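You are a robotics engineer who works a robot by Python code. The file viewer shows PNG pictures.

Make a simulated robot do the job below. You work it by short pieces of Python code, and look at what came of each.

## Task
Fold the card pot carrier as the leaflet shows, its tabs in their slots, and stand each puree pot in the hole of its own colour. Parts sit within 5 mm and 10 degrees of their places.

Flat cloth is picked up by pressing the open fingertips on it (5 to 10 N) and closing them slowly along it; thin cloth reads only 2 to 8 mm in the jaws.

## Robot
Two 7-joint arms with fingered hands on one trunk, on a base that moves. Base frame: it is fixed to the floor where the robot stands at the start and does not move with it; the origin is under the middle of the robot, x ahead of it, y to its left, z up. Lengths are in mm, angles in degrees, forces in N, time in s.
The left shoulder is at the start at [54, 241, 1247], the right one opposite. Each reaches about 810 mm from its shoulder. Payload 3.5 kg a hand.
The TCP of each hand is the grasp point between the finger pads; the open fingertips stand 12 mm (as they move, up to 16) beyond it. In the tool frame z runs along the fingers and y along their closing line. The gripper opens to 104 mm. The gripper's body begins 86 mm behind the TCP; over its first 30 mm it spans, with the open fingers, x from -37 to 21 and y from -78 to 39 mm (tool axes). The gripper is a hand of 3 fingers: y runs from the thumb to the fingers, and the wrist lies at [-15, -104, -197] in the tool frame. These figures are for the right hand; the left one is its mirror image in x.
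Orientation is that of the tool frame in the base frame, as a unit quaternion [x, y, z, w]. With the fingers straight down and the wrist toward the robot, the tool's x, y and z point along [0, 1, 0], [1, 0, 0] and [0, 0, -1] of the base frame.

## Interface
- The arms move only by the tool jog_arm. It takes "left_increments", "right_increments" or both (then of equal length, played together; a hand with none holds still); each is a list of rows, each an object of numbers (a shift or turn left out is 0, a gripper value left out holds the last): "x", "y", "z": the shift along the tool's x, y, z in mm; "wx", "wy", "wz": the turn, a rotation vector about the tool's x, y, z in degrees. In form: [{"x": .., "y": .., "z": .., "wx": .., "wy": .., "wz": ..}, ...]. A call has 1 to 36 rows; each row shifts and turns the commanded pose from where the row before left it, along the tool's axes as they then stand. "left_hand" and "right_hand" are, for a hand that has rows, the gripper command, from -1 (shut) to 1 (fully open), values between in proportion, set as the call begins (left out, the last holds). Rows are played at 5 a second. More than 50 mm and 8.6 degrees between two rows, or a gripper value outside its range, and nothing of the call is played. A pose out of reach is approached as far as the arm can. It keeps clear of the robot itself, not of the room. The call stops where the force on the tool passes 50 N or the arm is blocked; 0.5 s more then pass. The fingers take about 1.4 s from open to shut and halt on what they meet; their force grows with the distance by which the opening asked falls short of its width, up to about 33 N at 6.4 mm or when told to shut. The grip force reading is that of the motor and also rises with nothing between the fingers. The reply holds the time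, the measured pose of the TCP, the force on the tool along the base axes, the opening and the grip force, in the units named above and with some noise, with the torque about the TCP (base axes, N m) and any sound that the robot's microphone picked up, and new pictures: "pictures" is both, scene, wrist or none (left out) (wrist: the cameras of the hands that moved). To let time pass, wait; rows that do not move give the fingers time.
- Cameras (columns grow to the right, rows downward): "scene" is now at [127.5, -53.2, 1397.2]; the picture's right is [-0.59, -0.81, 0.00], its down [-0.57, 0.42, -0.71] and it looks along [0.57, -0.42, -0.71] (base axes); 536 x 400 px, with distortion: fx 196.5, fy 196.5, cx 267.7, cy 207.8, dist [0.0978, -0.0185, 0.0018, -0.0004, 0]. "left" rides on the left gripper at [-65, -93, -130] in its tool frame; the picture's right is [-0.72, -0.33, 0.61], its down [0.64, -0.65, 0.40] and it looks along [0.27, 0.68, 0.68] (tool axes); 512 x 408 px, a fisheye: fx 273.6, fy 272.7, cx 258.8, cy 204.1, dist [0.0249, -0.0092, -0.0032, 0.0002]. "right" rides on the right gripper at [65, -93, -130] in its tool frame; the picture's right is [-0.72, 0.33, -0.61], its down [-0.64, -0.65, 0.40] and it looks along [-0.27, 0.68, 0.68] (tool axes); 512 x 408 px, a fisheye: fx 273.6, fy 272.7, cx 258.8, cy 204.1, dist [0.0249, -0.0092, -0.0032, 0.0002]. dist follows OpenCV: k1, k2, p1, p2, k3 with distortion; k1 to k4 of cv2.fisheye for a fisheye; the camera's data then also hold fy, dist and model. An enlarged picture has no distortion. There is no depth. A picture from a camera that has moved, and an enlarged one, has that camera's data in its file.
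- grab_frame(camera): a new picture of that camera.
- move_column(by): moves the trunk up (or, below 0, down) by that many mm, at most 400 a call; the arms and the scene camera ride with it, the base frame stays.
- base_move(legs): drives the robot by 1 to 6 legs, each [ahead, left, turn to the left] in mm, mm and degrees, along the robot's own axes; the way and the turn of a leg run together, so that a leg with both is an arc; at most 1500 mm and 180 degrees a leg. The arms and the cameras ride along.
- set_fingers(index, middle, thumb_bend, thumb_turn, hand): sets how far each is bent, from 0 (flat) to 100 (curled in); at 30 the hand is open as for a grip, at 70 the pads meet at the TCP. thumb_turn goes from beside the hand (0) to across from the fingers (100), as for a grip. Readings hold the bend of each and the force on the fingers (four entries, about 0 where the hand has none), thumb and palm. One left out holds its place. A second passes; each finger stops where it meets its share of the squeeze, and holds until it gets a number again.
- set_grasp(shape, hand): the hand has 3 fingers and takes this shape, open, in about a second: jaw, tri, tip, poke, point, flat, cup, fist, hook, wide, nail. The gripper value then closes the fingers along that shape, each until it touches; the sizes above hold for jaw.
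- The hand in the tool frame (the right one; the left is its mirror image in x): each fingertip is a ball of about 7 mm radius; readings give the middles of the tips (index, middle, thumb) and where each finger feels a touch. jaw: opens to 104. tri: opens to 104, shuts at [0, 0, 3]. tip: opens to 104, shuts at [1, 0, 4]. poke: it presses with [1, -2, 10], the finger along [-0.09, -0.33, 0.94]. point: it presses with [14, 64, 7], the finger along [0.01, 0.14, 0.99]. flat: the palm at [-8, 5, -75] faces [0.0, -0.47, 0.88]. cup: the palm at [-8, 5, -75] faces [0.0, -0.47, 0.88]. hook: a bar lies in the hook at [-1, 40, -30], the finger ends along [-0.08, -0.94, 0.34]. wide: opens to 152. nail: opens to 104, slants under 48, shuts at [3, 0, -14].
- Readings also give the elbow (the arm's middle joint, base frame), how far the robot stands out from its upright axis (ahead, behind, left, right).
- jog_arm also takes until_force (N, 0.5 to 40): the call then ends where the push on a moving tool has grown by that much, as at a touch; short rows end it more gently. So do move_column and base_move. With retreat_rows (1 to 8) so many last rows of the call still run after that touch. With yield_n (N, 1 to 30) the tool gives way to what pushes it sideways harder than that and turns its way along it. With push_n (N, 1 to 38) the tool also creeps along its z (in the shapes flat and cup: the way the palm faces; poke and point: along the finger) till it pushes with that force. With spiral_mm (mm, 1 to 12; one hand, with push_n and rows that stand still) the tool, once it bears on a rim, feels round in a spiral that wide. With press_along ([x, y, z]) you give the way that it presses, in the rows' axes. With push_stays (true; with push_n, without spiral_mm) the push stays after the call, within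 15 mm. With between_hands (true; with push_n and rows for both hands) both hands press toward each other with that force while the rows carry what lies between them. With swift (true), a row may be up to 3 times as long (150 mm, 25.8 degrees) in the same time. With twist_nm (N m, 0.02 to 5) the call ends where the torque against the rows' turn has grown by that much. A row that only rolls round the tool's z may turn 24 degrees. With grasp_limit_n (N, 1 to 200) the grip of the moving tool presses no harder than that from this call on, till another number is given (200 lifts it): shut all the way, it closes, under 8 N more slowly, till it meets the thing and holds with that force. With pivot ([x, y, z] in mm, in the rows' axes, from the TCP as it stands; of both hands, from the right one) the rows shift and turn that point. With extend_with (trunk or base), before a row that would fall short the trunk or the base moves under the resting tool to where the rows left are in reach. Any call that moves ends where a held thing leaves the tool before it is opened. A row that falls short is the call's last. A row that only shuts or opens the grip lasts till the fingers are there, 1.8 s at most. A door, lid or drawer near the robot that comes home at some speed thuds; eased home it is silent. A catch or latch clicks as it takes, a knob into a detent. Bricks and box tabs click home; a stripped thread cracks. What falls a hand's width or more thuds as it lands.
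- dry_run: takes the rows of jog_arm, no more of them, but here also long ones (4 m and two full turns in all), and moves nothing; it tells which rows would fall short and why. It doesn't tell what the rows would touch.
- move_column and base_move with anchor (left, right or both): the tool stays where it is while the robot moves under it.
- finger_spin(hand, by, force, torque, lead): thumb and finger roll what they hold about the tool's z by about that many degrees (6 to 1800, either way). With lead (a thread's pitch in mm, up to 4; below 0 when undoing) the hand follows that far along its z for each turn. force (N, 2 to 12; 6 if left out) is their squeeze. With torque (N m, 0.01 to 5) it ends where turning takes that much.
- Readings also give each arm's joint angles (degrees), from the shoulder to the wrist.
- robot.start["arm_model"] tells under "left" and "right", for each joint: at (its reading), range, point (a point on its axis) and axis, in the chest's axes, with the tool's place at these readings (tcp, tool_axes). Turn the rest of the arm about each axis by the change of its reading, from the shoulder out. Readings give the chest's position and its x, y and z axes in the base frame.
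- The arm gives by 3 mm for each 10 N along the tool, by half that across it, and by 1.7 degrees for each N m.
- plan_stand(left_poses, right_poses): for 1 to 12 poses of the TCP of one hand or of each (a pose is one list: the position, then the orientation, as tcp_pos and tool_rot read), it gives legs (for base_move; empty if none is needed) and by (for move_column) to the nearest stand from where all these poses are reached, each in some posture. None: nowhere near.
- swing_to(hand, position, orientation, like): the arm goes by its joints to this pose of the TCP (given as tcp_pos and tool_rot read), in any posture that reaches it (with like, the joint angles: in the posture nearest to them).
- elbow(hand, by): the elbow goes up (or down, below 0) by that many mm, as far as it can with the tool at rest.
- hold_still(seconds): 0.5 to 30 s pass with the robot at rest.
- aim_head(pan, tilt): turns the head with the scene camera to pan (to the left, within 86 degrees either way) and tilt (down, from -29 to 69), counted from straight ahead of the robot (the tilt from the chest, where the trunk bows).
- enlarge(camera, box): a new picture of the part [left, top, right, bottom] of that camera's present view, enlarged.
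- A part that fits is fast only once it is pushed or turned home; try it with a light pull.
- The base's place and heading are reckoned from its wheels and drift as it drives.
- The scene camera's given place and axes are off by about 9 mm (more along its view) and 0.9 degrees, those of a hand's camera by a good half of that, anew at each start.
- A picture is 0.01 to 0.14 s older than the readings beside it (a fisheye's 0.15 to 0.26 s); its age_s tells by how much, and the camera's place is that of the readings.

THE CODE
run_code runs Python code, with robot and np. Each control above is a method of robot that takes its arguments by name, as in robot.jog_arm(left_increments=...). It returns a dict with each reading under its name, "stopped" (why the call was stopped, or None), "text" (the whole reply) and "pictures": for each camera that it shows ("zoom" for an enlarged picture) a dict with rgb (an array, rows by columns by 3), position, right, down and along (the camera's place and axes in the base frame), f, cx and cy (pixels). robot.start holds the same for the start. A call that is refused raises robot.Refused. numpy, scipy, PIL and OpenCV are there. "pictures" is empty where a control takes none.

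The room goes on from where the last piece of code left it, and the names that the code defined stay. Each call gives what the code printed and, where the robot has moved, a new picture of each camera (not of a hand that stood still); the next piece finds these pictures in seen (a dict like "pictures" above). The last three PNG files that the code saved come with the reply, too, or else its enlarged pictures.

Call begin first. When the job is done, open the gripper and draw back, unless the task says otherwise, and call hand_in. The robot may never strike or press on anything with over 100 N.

Request:
begin()

```text
The code runs in /workdir/runs/start0.
time_s: 0.0
left_tcp_pos: [472.4, -26.9, 1222.9]
left_tool_rot: [0.707, 0.707, 0.0, 0.0]
left_force: [0.1, 0.5, -0.6]
left_wrist_torque: [0.03, 0.01, -0.03]
left_width: 103.5
left_finger_force: 0.0
left_shape: jaw
left_bend: [30.0, 30.0, 30.0, 97.0]
left_finger forces: [0.0, 0.0, 0.1, 0.0, 0.0, 0.0]
left_fingertips: [[-6.4, 58.0, 2.6], [11.4, 58.9, 3.9], [0.0, -58.7, 2.2]]
left_joint angles: [99.3, 3.0, -60.5, 94.1, 55.1, -115.2, 74.2]
left_elbow: [357.4, 234.4, 1280.7]
right_tcp_pos: [343.8, -371.8, 1047.7]
right_tool_rot: [0.707, 0.708, -0.001, 0.001]
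right_force: [-1.0, 0.0, 0.7]
right_wrist_torque: [0.01, 0.02, -0.03]
right_width: 103.7
right_finger_force: 0.0
right_shape: jaw
right_bend: [30.0, 30.0, 30.0, 97.0]
right_finger forces: [0.0, 0.1, 0.0, 0.0, 0.1, 0.0]
right_fingertips: [[6.0, 58.5, 3.0], [-11.6, 58.7, 4.0], [0.5, -59.4, 1.9]]
right_joint angles: [-13.9, 58.9, 35.6, 143.8, 60.5, -89.6, 30.8]
right_elbow: [29.5, -509.0, 1106.4]
trunk travel left (down, up): [-343.0, 411.0]
robot x, y, heading: [-1.7, 0.0, -0.0]
stands out: [548.0, 240.0, 307.0, 583.0]
chest position: [35.6, -0.6, 1248.8]
chest axes: [[0.9954, 0.0, -0.0957], [0.0, 1.0, 0.0], [0.0957, 0.0, 0.9954]]
head pan, tilt: [-36.0, 45.0]
at 0 s; pictures: scene, right, left
```

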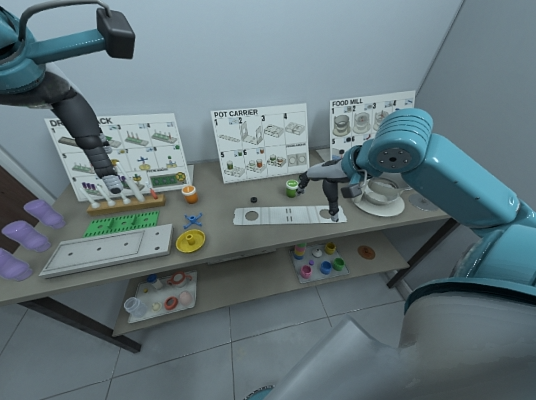

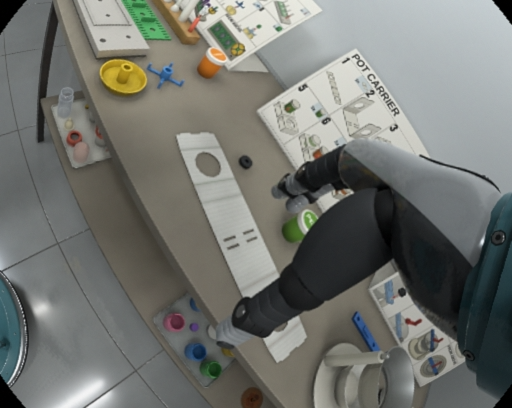

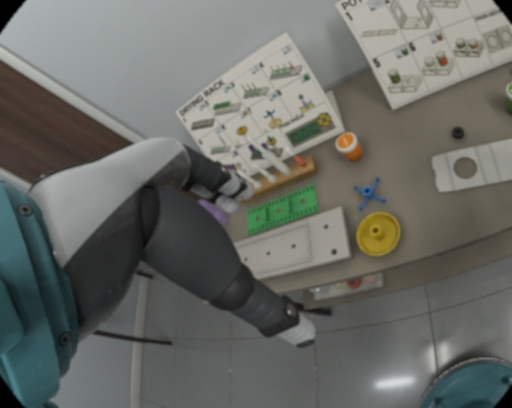

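```python
from PIL import Image
import json
print(robot.start.keys())
print(robot.start['arm_model'])
def save(r,name,key='zoom'):
    Image.fromarray(r['pictures'][key]['rgb']).save(name)
r=robot.enlarge(camera='scene',box=[205,98,315,188]); save(r,'a.png'); print({k:(v if k!='rgb' else v.shape) for k,v in r['pictures']['zoom'].items()})
r=robot.enlarge(camera='scene',box=[222,160,360,250]); save(r,'b.png')
r=robot.enlarge(camera='right',box=[160,110,330,380]); save(r,'c.png')
print(r['text'])
```

```text
dict_keys(['stopped', 'text', 'time_s', 'left_tcp_pos', 'left_tool_rot', 'left_force', 'left_wrist_torque', 'left_width', 'left_finger_force', 'left_shape', 'left_bend', 'left_finger forces', 'left_fingertips', 'left_joint angles', 'left_elbow', 'right_tcp_pos', 'right_tool_rot', 'right_force', 'right_wrist_torque', 'right_width', 'right_finger_force', 'right_shape', 'right_bend', 'right_finger forces', 'right_fingertips', 'right_joint angles', 'right_elbow', 'trunk travel left (down, up)', 'robot x, y, heading', 'stands out', 'chest position', 'chest axes', 'head pan, tilt', 'pictures', 'arm_model'])
{'left': {'at': [99.31, 3.0, -60.55, 94.07, 55.14, -115.17, 74.18], 'range': [[-66.0, 170.0], [-23.0, 147.0], [-147.0, 147.0], [2.0, 144.0], [-164.0, 164.0], [-115.0, 115.0], [-172.0, 172.0]], 'point': [[20.0, 173.5, 0.0], [20.0, 240.5, 0.0], [109.2, 245.2, 14.6], [316.2, 231.3, 62.9], [335.1, 153.4, 111.2], [315.4, -11.5, 202.1], [352.5, -11.4, 161.5]], 'axis': [[0.0, -1.0, 0.0], [-0.1617, 0.0, 0.9868], [-0.9855, -0.0523, -0.1615], [0.1662, -0.491, -0.8551], [0.1043, 0.8711, -0.4799], [-0.7096, -0.2729, -0.6496], [-0.6751, -0.0009, 0.7377]], 'slides': [False, False, False, False, False, False, False], 'tcp': [438.1, -26.4, 15.7], 'tool_axes': [[-0.0009, 1.0, 0.0004], [0.9955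, 0.0009, 0.0952], [0.0952, 0.0005, -0.9955]]}, 'right': {'at': [-13.92, 58.89, 35.6, 143.81, 60.48, -89.64, 30.84], 'range': [[-66.0, 170.0], [-23.0, 147.0], [-147.0, 147.0], [2.0, 144.0], [-164.0, 164.0], [-115.0, 115.0], [-172.0, 172.0]], 'point': [[20.0, -173.5, 0.0], [20.0, -240.5, 0.0], [8.8, -318.0, -45.4], [8.6, -507.4, -143.0], [84.4, -483.1, -93.6], [205.0, -385.9, 15.2], [242.1, -385.9, -25.3]], 'axis': [[0.0, -1.0, 0.0], [-0.9706, 0.0, 0.2406], [-0.1243, -0.8562, -0.5016], [-0.3975, -0.4202, 0.8157], [0.6371, 0.5134, 0.5749], [0.3788, -0.8581, 0.3466], [0.6753, 0.0002, -0.7375]], 'slides': [False, False, False, False, False, False, False], 'tcp': [327.8, -370.8, -171.1], 'tool_axes': [[-0.0009, 1.0, -0.0005], [0.9954, 0.0009, 0.0955], [0.0955, -0.0004, -0.9954]]}}
{'position': array([ 127.5,  -53.2, 1397.2]), 'right': array([-0.5885, -0.8085,  0.    ]), 'down': array([-0.5713,  0.4158, -0.7076]), 'along': array([ 0.5721, -0.4164, -0.7066]), 'f': 888.8, 'cx': 301.9, 'cy': 484.5, 'age_s': 0.045, 'rgb': (396, 536, 3)}
1.62 times; it has an f, cx and cy of its own
at 0 s; pictures: a.png, b.png, c.png
```

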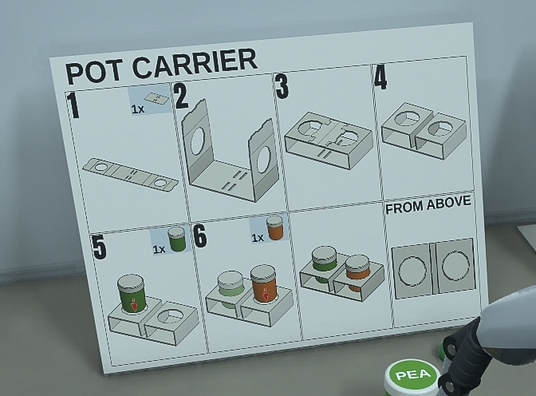

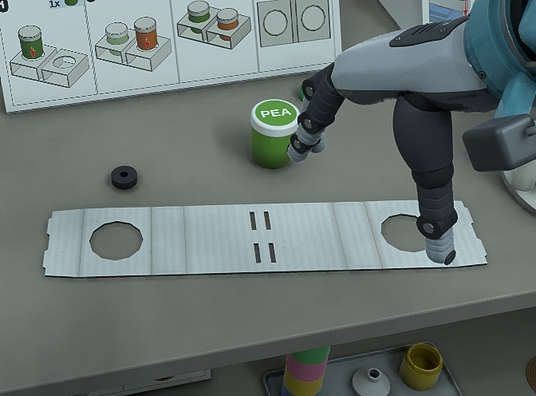

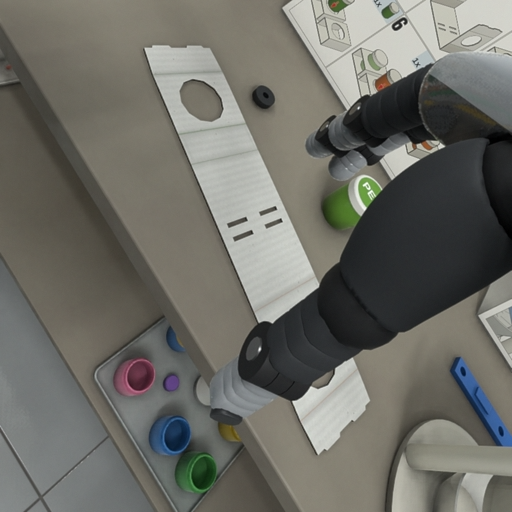

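```python
def zoom(cam,box,name,scale=1):
    r=robot.enlarge(camera=cam,box=box)
    p=r['pictures']['zoom']
    im=Image.fromarray(p['rgb'])
    if scale!=1: im=im.resize((int(im.width*scale),int(im.height*scale)),Image.BICUBIC)
    im.save(name)
    return p
zoom('scene',[215,110,268,152],'a.png',2)
zoom('scene',[258,108,311,150],'b.png',2)
zoom('scene',[220,138,312,182],'c.png',2);
```

```text
at 0 s; pictures: a.png, b.png, c.png
```

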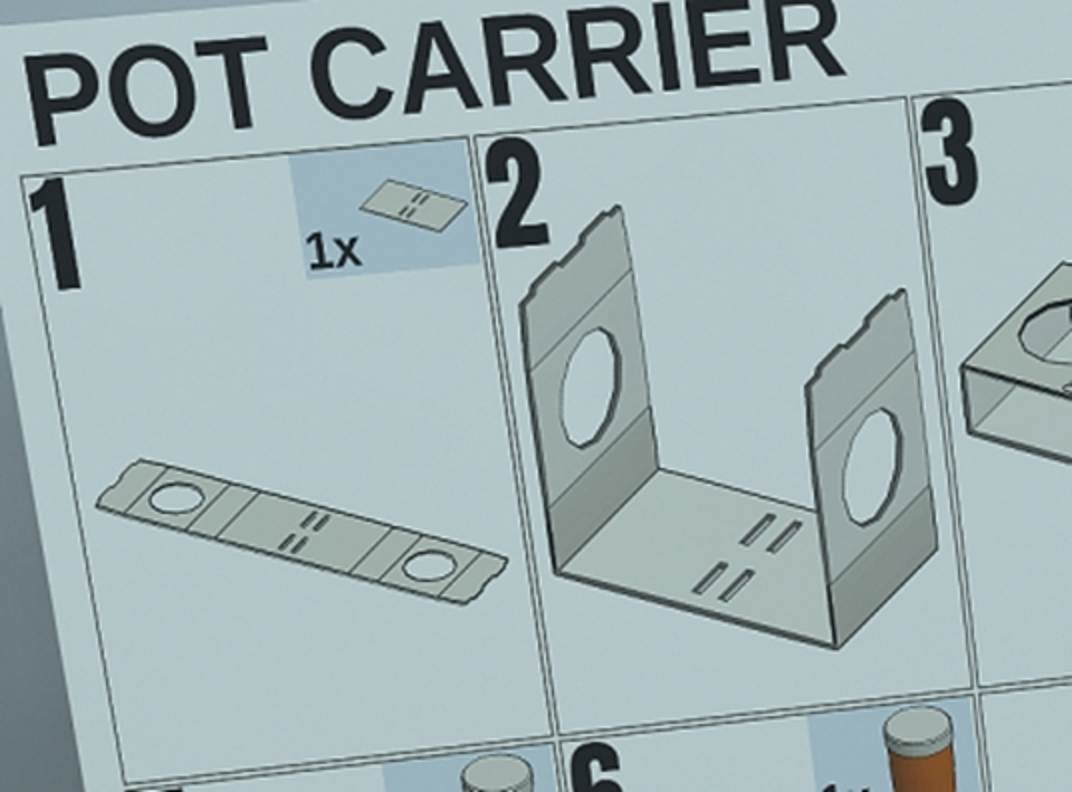

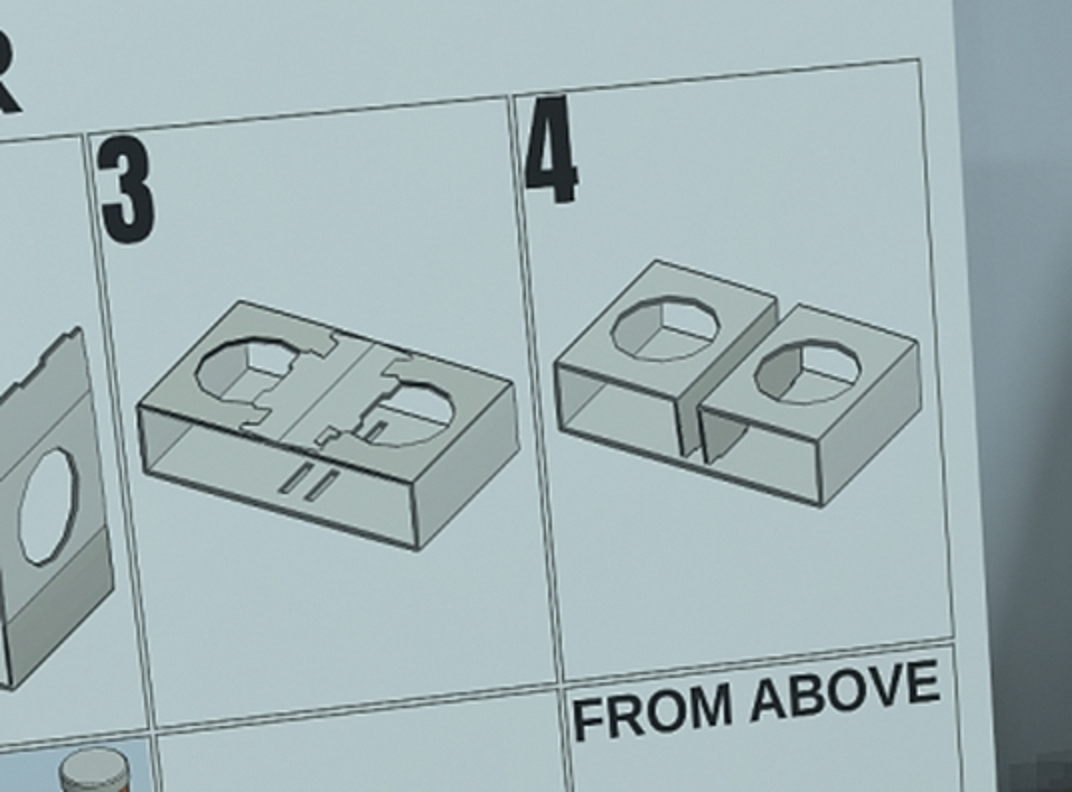

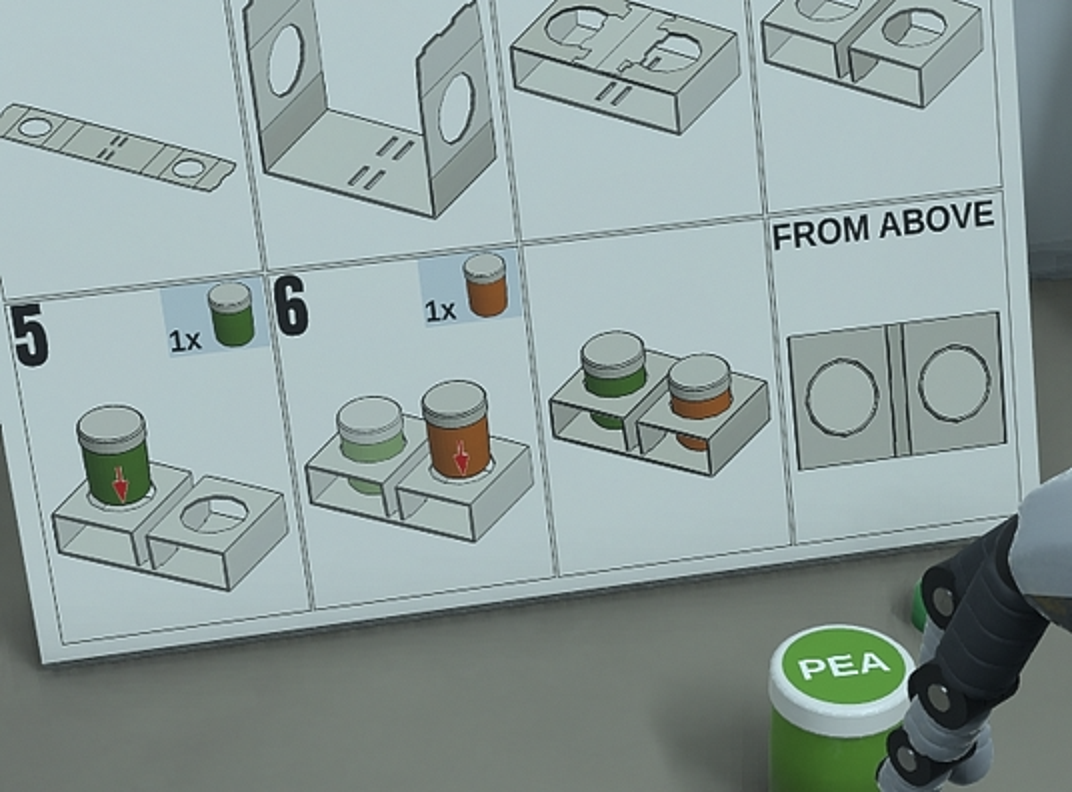

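```python
import cv2
from scipy.spatial.transform import Rotation as Rot
np.set_printoptions(precision=1,suppress=True,linewidth=150)
def ray(p,u,v):
    if 'dist' in p and p['dist'] is not None:
        K=np.array([[p['f'],0,p['cx']],[0,p.get('fy',p['f']),p['cy']],[0,0,1.]])
        pt=np.array([[[u,v]]],float)
        if 'fish' in str(p.get('model','')):
            x,y=cv2.fisheye.undistortPoints(pt,K,np.array(p['dist'],float)[:4])[0,0]
        else:
            x,y=cv2.undistortPoints(pt,K,np.array(p['dist'],float))[0,0]
    else:
        x=(u-p['cx'])/p['f']; y=(v-p['cy'])/p['f']
    d=x*np.array(p['right'])+y*np.array(p['down'])+np.array(p['along'])
    return np.array(p['position'],float),d/np.linalg.norm(d)
def onz(p,u,v,z):
    o,d=ray(p,u,v); return o+d*(z-o[2])/d[2]
def tri(obs):
    A=np.zeros((3,3));b=np.zeros(3);rs=[]
    for p,u,v in obs:
        o,d=ray(p,u,v);M=np.eye(3)-np.outer(d,d);A+=M;b+=M@o;rs.append((o,M))
    X=np.linalg.solve(A,b)
    return X,[round(float(np.linalg.norm(M@(X-o))),1) for o,M in rs]
def proj(p,X):
    X=np.atleast_2d(np.array(X,float))-np.array(p['position'])
    c=np.stack([X@np.array(p['right']),X@np.array(p['down']),X@np.array(p['along'])],1)
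    if 'dist' in p and p['dist'] is not None:
        K=np.array([[p['f'],0,p['cx']],[0,p.get('fy',p['f']),p['cy']],[0,0,1.]])
        if 'fish' in str(p.get('model','')):
            return cv2.fisheye.projectPoints(c[None],np.zeros(3),np.zeros(3),K,np.array(p['dist'],float)[:4])[0][0]
        return cv2.projectPoints(c,np.zeros(3),np.zeros(3),K,np.array(p['dist'],float))[0][:,0]
    return np.stack([p['cx']+p['f']*c[:,0]/c[:,2],p['cy']+p['f']*c[:,1]/c[:,2]],1)
print({k:v for k,v in robot.start['pictures']['left'].items() if k!='rgb'})
print({k:v for k,v in robot.start['pictures']['scene'].items() if k!='rgb'})
pa=zoom('scene',[225,185,295,235],'a.png',2)
pb=zoom('right',[165,120,275,260],'b.png',2)
pc=zoom('left',[410,110,512,210],'c.png',2)
```

```text
{'position': array([ 379.7,  -91.6, 1352. ]), 'right': array([-0.3, -0.7, -0.6]), 'down': array([-0.7,  0.6, -0.4]), 'along': array([ 0.7,  0.3, -0.7]), 'f': 273.6, 'cx': 258.8, 'cy': 204.1, 'fy': 272.7, 'dist': array([ 0., -0., -0.,  0.]), 'model': 'fisheye', 'age_s': 0.204}
{'position': array([ 127.5,  -53.2, 1397.2]), 'right': array([-0.6, -0.8,  0. ]), 'down': array([-0.6,  0.4, -0.7]), 'along': array([ 0.6, -0.4, -0.7]), 'f': 196.5, 'cx': 267.7, 'cy': 207.8, 'fy': 196.5, 'dist': array([ 0.1, -0. ,  0. , -0. ,  0. ]), 'model': 'radial', 'age_s': 0.045}
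at 0 s; pictures: a.png, b.png, c.png
```

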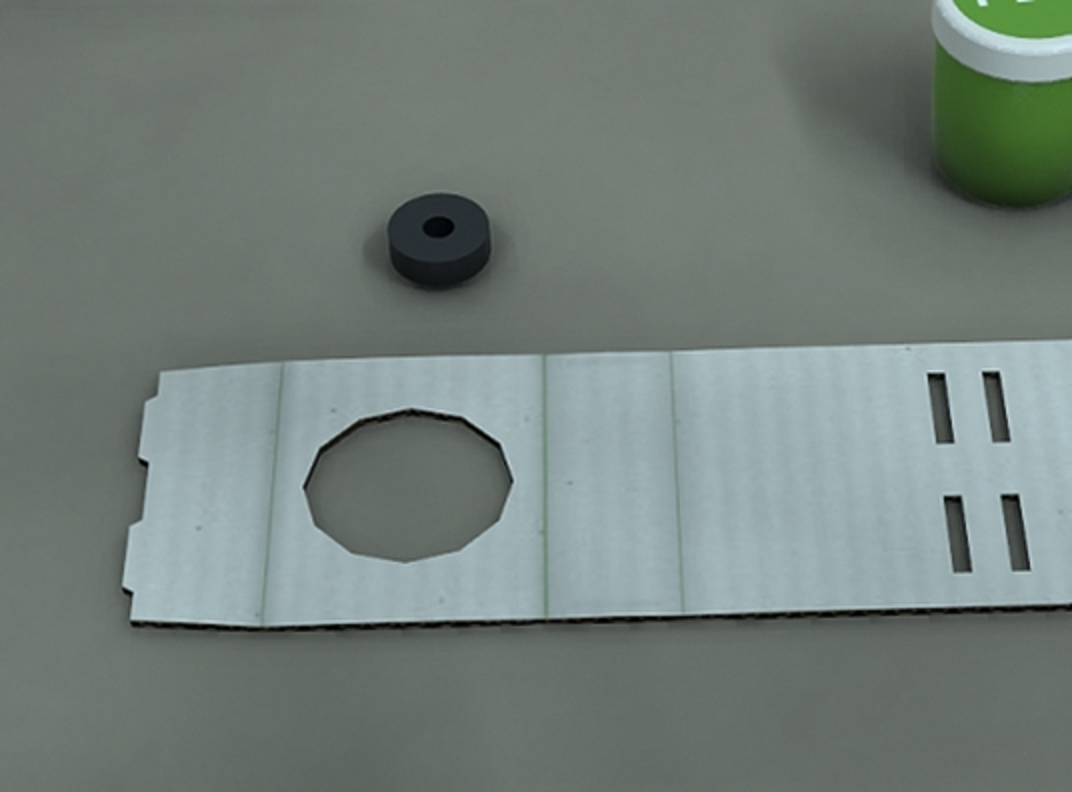

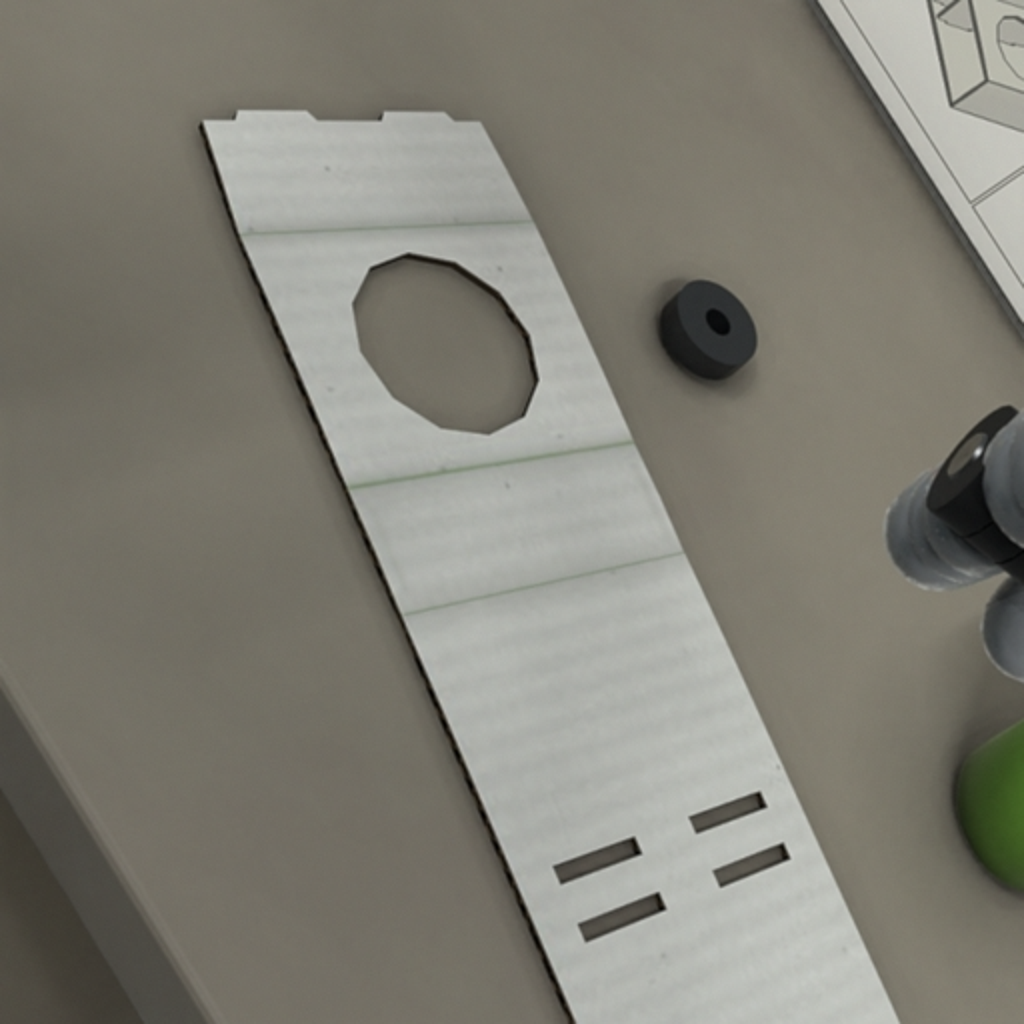

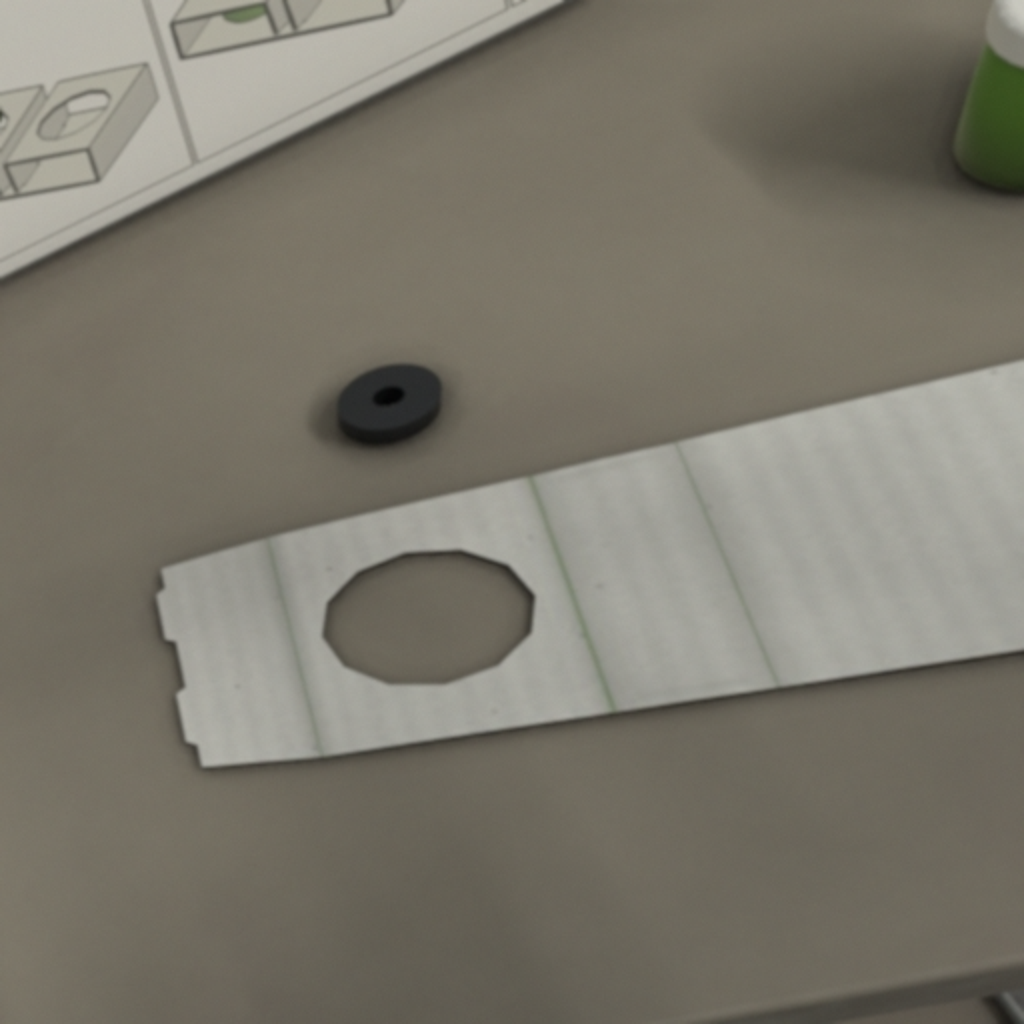

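```python
def h(p,u,v,s=2): return (p,(u+0.5)/s-0.5,(v+0.5)/s-0.5)
pts={
'endnear':[(131,621),(203,121),(202,767)],
'endfar':[(160,372),(482,122),(161,570)],
'c3near':[(262,625),(242,234),(322,756)],
'c3far':[(283,362),(531,221),(269,539)],
'c2near':[(546,619),(350,488),(613,712)],
'c2far':[(544,355),(633,443),(531,477)],
'c1near':[(683,613),(406,614),(779,686)],
'c1far':[(672,352),(682,553),(678,443)],
'washer':[(438,227),(718,321),(389,396)],
}
P={}
for k,v in pts.items():
    X,e=tri([h(pa,*v[0]),h(pb,*v[1]),h(pc,*v[2])]);P[k]=X
    print(k,X,e, tri([h(pb,*v[1]),h(pc,*v[2])]))
```

```text
endnear [ 604.7 -240.5  814.2] [4.1, 4.7, 2.5] (array([ 602. , -242.1,  819.5]), [2.7, 2.7])
endfar [ 675.2 -289.1  816.9] [3.9, 5.1, 2.5] (array([ 672.5, -290.2,  821.1]), [3.3, 3.3])
c3near [ 583.8 -266.3  814.6] [4.0, 4.8, 2.4] (array([ 581.5, -267.5,  819.7]), [2.9, 2.9])
c3far [ 657.7 -317.3  817.9] [3.6, 4.5, 2.1] (array([ 655.4, -318.2,  821.8]), [2.8, 2.8])
c2near [ 544.5 -325.2  813.7] [3.6, 5.1, 2.2] (array([ 542.8, -325.6,  818.6]), [3.3, 3.3])
c2far [ 618.9 -376.2  817.4] [3.2, 4.7, 2.0] (array([ 617.3, -376.5,  820.9]), [3.1, 3.1])
c1near [ 525.  -353.6  814.8] [3.5, 5.2, 2.2] (array([ 523.6, -353.7,  819.7]), [3.4, 3.4])
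c1far [ 599.  -404.2  818.2] [2.9, 4.5, 1.8] (array([ 597.9, -404.2,  821.4]), [3.0, 3.0])
washer [ 668.5 -374.8  828.8] [3.3, 4.7, 1.9] (array([ 666.7, -375.3,  831.9]), [3.1, 3.1])
at 0 s; pictures: none, as the robot has not moved
```

```python
from PIL import ImageDraw
def topview(p,org,ex,ey,xr,yr,z,res=1.0,grid=50):
    # image right = ex, image up = ey
    xs=np.arange(xr[0],xr[1],res); ys=np.arange(yr[1],yr[0],-res)
    XX,YY=np.meshgrid(xs,ys)
    W=np.array([org[0],org[1],0])[None,None]+XX[...,None]*np.array([ex[0],ex[1],0])+YY[...,None]*np.array([ey[0],ey[1],0]); W[...,2]=z
    uv=proj(p,W.reshape(-1,3)).reshape(XX.shape+(2,)).astype(np.float32)
    im=cv2.remap(p['rgb'],uv[...,0],uv[...,1],cv2.INTER_CUBIC)
    im=Image.fromarray(im); d=ImageDraw.Draw(im)
    if grid:
        for x in range(int(np.ceil(xr[0]/grid))*grid,int(xr[1]),grid):
            u=(x-xr[0])/res; d.line([(u,0),(u,8)],fill=(255,0,0)); d.text((u+2,8),str(x),fill=(255,255,0))
            for y in range(int(np.ceil(yr[0]/grid))*grid,int(yr[1]),grid):
                v=(yr[1]-y)/res; d.line([(u-2,v),(u+2,v)],fill=(255,0,0)); d.line([(u,v-2),(u,v+2)],fill=(255,0,0))
        for y in range(int(np.ceil(yr[0]/grid))*grid,int(yr[1]),grid):
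            v=(yr[1]-y)/res; d.text((2,v-5),str(y),fill=(255,255,0))
    return im
pz=zoom('scene',[150,130,440,290],'x.png')
ex=(P['c1near']+P['c1far']-P['endnear']-P['c3far']); 
ex=(P['c1near']+P['c1far']-P['c3near']-P['c3far']); ex[2]=0; ex/=np.linalg.norm(ex); ey=np.cross([0,0,1],ex)
print(ex,ey,np.degrees(np.arctan2(ey[1],ey[0])))
org=(P['c1near']+P['c1far'])/2+ex*80; print(org)
topview(pz,org,ex,ey,(-550,550),(-250,450),816).save('a.png')
zoom('scene',[160,160,240,220],'b.png',2)
zoom('scene',[300,160,440,260],'c.png',2);
```

```text
[-0.6 -0.8  0. ] [ 0.8 -0.6  0. ] -34.006054284400726
[ 517.3 -445.2  816.5]
at 0 s; pictures: a.png, b.png, c.png
```

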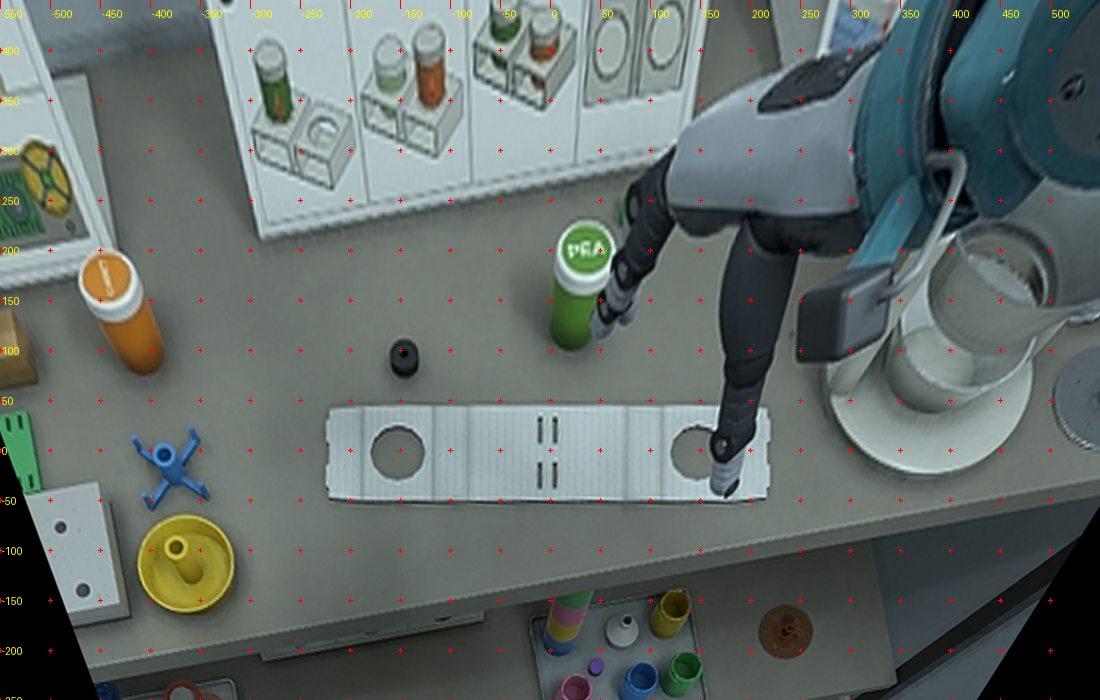

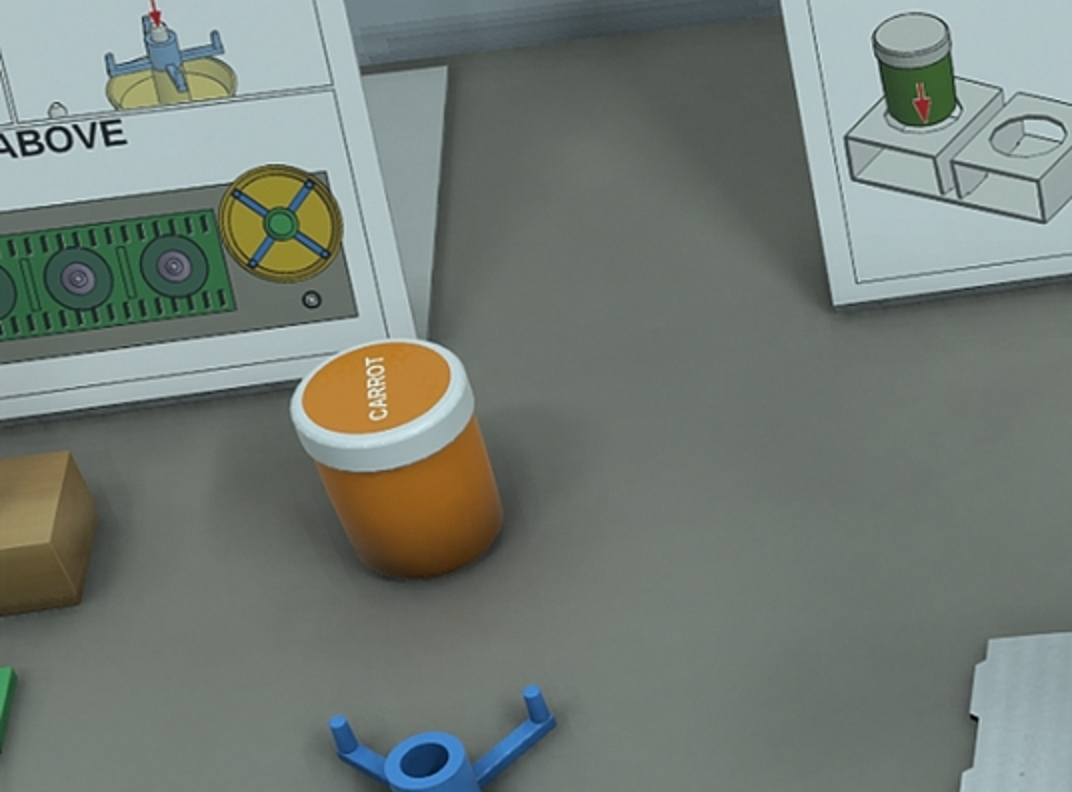

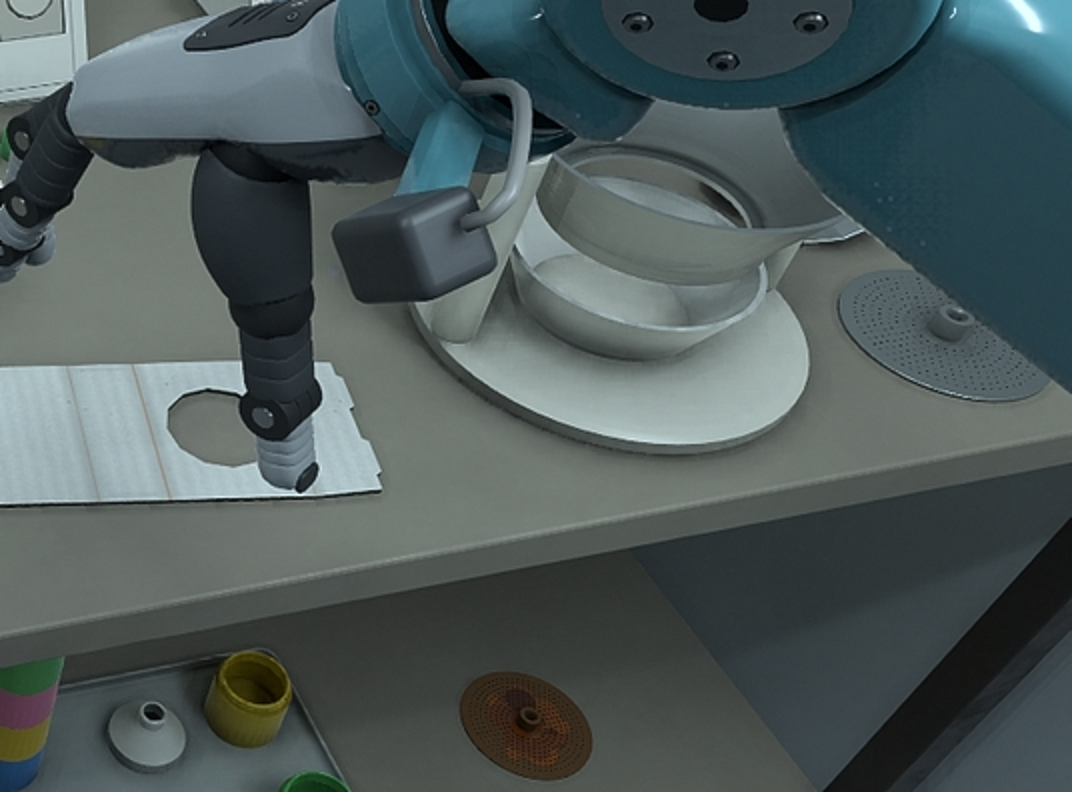

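```python
r=robot.aim_head(pan=-80,tilt=35); p1=r['pictures']['scene']
Image.fromarray(p1['rgb']).resize((1072,800),Image.BICUBIC).save('a.png')
r=robot.aim_head(pan=-24,tilt=62); p2=r['pictures']['scene']
Image.fromarray(p2['rgb']).resize((1072,800),Image.BICUBIC).save('b.png')
print(r['text'])
```

```text
time_s: 3.2
left_tcp_pos: [472.3, -26.9, 1222.9]
left_tool_rot: [0.706, 0.708, 0.0, 0.0]
left_force: [0.1, -1.0, 0.5]
left_wrist_torque: [0.03, -0.04, 0.0]
left_width: 103.5
left_finger_force: 0.1
left_shape: jaw
left_bend: [30.0, 30.0, 30.0, 97.0]
left_finger forces: [0.1, 0.1, 0.0, 0.0, 0.0, 0.0]
left_fingertips: [[-6.4, 58.0, 2.6], [11.4, 58.9, 3.9], [0.0, -58.7, 2.2]]
left_joint angles: [99.3, 3.0, -60.5, 94.1, 55.1, -115.2, 74.2]
left_elbow: [357.4, 234.4, 1280.7]
right_tcp_pos: [343.8, -371.8, 1047.7]
right_tool_rot: [0.707, 0.708, -0.001, 0.001]
right_force: [0.4, -0.5, 0.0]
right_wrist_torque: [0.02, -0.06, 0.03]
right_width: 103.7
right_finger_force: 0.1
right_shape: jaw
right_bend: [30.0, 30.0, 30.0, 97.0]
right_finger forces: [0.0, 0.1, 0.0, 0.1, 0.0, 0.1]
right_fingertips: [[6.0, 58.5, 3.0], [-11.6, 58.7, 4.0], [0.5, -59.4, 1.9]]
right_joint angles: [-13.9, 58.9, 35.6, 143.8, 60.5, -89.6, 30.8]
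right_elbow: [29.5, -509.0, 1106.4]
trunk travel left (down, up): [-343.0, 411.0]
robot x, y, heading: [-1.7, 0.0, -0.0]
stands out: [548.0, 240.0, 307.0, 583.0]
chest position: [35.6, -0.6, 1248.8]
chest axes: [[0.9954, 0.0, -0.0957], [0.0, 1.0, 0.0], [0.0957, 0.0, 0.9954]]
head pan, tilt: [-24.0, 62.0]
at 3 s; pictures: scene, a.png, b.png
```

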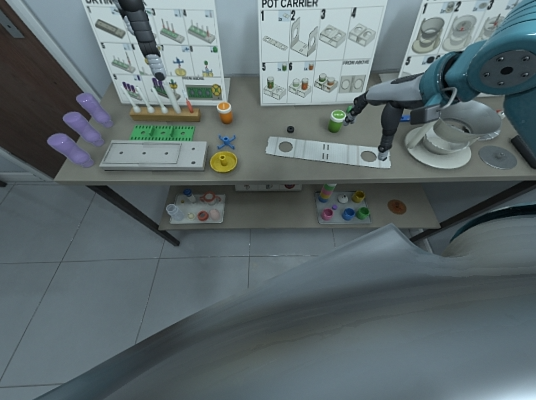

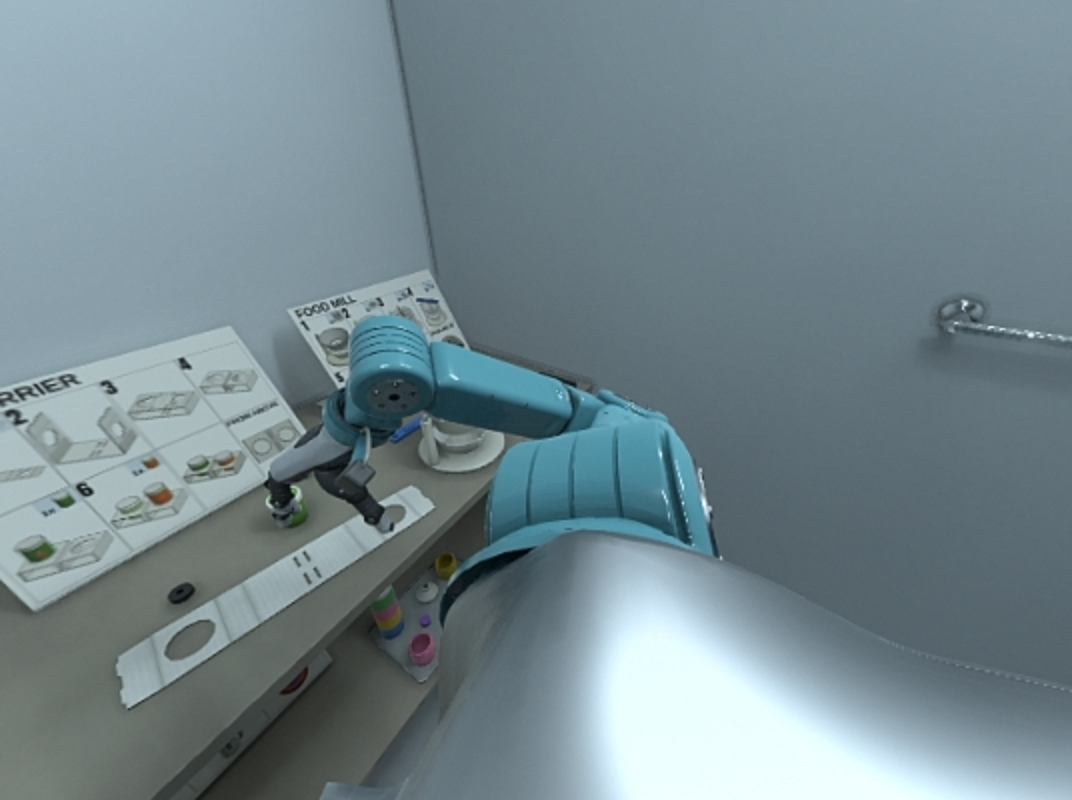

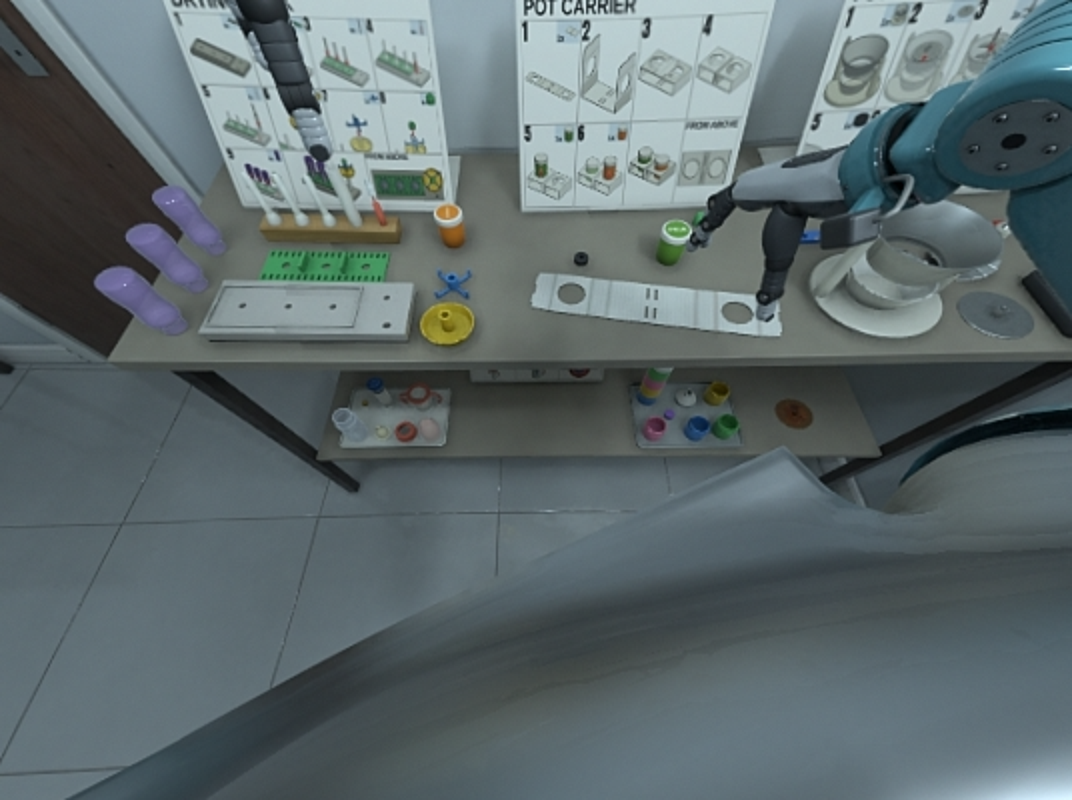

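```python
a=onz(*h(p2,110,359),815); b=onz(*h(p2,1060,353),815); print(a,b)
tx=(b-a)/np.linalg.norm(b-a); ty=np.cross([0,0,1],tx); print(tx,ty,np.degrees(np.arctan2(ty[1],ty[0])))
def tt(X): return np.array([X@tx,X@ty,X[2]])
print('edge',tt(a),tt(b),'card',tt(org))
print('back of table',tt(onz(*h(p2,490,155),815)))
for uv in [(592,382),(470,345)]: print('right end',tt(onz(*h(p1,*uv),815)))
print('wall floor', tt(onz(*h(p2,860,500),0)))
o,d=ray(*h(p1,410,130)); print(tt(o),tt(d)*100)
for Y in [1030,1080,1130,1200]:
    s=(Y-tt(o)[1])/tt(d)[1]; print(tt(o+s*d))
print('floor/wall', tt(onz(*h(p2,60,364),0)))
```

```text
[764.5 431.9 815. ] [ 157.9 -955.1  815. ]
[-0.4 -0.9  0. ] [ 0.9 -0.4  0. ] -23.62173484658075
edge [-702.   527.4  815. ] [811.8 527.4 815. ] card [200.6 652.3 816.5]
back of table [-123.  1117.7  815. ]
right end [1017.7  536.3  815. ]
right end [1012.1 1018.2  815. ]
wall floor [1079.2  524.5   -0. ]
[  60.3  104.4 1413.8] [67.3 73.9 -0.2]
[ 903.6 1030.  1410.8]
[ 949.1 1080.  1410.6]
[ 994.7 1130.  1410.4]
[1058.5 1200.  1410.2]
floor/wall [-1858.5  1096.8     0. ]
at 3 s; pictures: none, as the robot has not moved
```

```python
r=robot.aim_head(pan=0,tilt=50)
r=robot.base_move(legs=[[0,0,-23.6],[0,-190,0]])
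print(r['text'])
```

```text
time_s: 7.8
left_tcp_pos: [334.6, -400.4, 1222.1]
left_tool_rot: [0.842, 0.54, 0.001, 0.0]
left_force: [-1.1, 0.1, 0.9]
left_wrist_torque: [0.01, 0.02, -0.03]
left_width: 103.5
left_finger_force: 0.1
left_shape: jaw
left_bend: [30.0, 30.0, 30.0, 97.0]
left_finger forces: [0.0, 0.0, 0.0, 0.0, 0.0, 0.0]
left_fingertips: [[-6.4, 58.0, 2.6], [11.4, 58.9, 3.9], [0.0, -58.7, 2.2]]
left_joint angles: [99.3, 3.0, -60.5, 94.1, 55.1, -115.2, 74.2]
left_elbow: [338.5, -116.4, 1283.6]
right_tcp_pos: [75.8, -658.9, 1046.9]
right_tool_rot: [0.843, 0.539, 0.0, 0.0]
right_force: [0.4, 0.1, -0.1]
right_wrist_torque: [-0.04, -0.01, 0.0]
right_width: 103.7
right_finger_force: 0.0
right_shape: jaw
right_bend: [30.0, 30.0, 30.0, 97.0]
right_finger forces: [0.1, 0.0, 0.1, 0.1, 0.0, 0.1]
right_fingertips: [[6.0, 58.5, 3.0], [-11.6, 58.7, 4.0], [0.5, -59.4, 1.9]]
right_joint angles: [-13.9, 58.9, 35.6, 143.8, 60.5, -89.6, 30.8]
right_elbow: [-268.6, -650.0, 1103.1]
trunk travel left (down, up): [-343.0, 411.0]
robot x, y, heading: [-80.2, -180.1, -25.1]
stands out: [548.0, 240.0, 307.0, 583.0]
chest position: [-50.6, -191.8, 1248.5]
chest axes: [[0.9032, -0.4184, -0.0957], [0.4203, 0.9074, -0.0003], [0.087, -0.0399, 0.9954]]
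head pan, tilt: [0.1, 50.0]
at 8 s; pictures: scene, right, left
```

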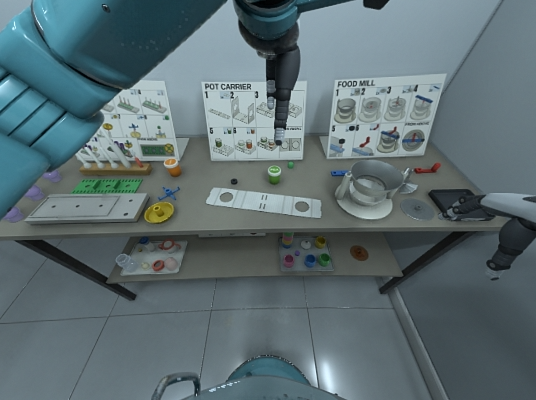

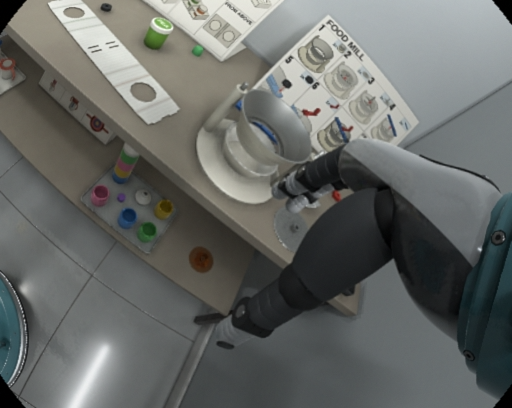

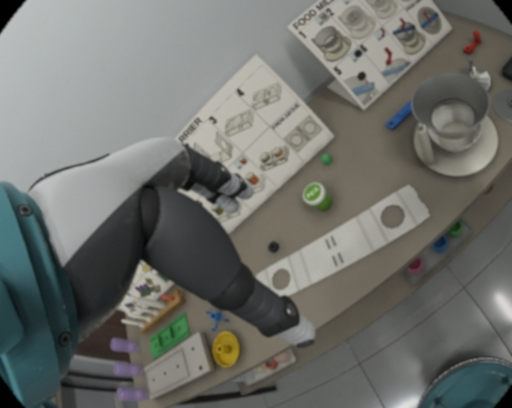

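```python
S=r
pz=zoom('scene',[130,140,430,260],'a.png',2)
pb=zoom('right',[30,0,230,140],'b.png',2)
pc=zoom('left',[250,160,440,320],'c.png',2)
```

```text
at 8 s; pictures: a.png, b.png, c.png
```

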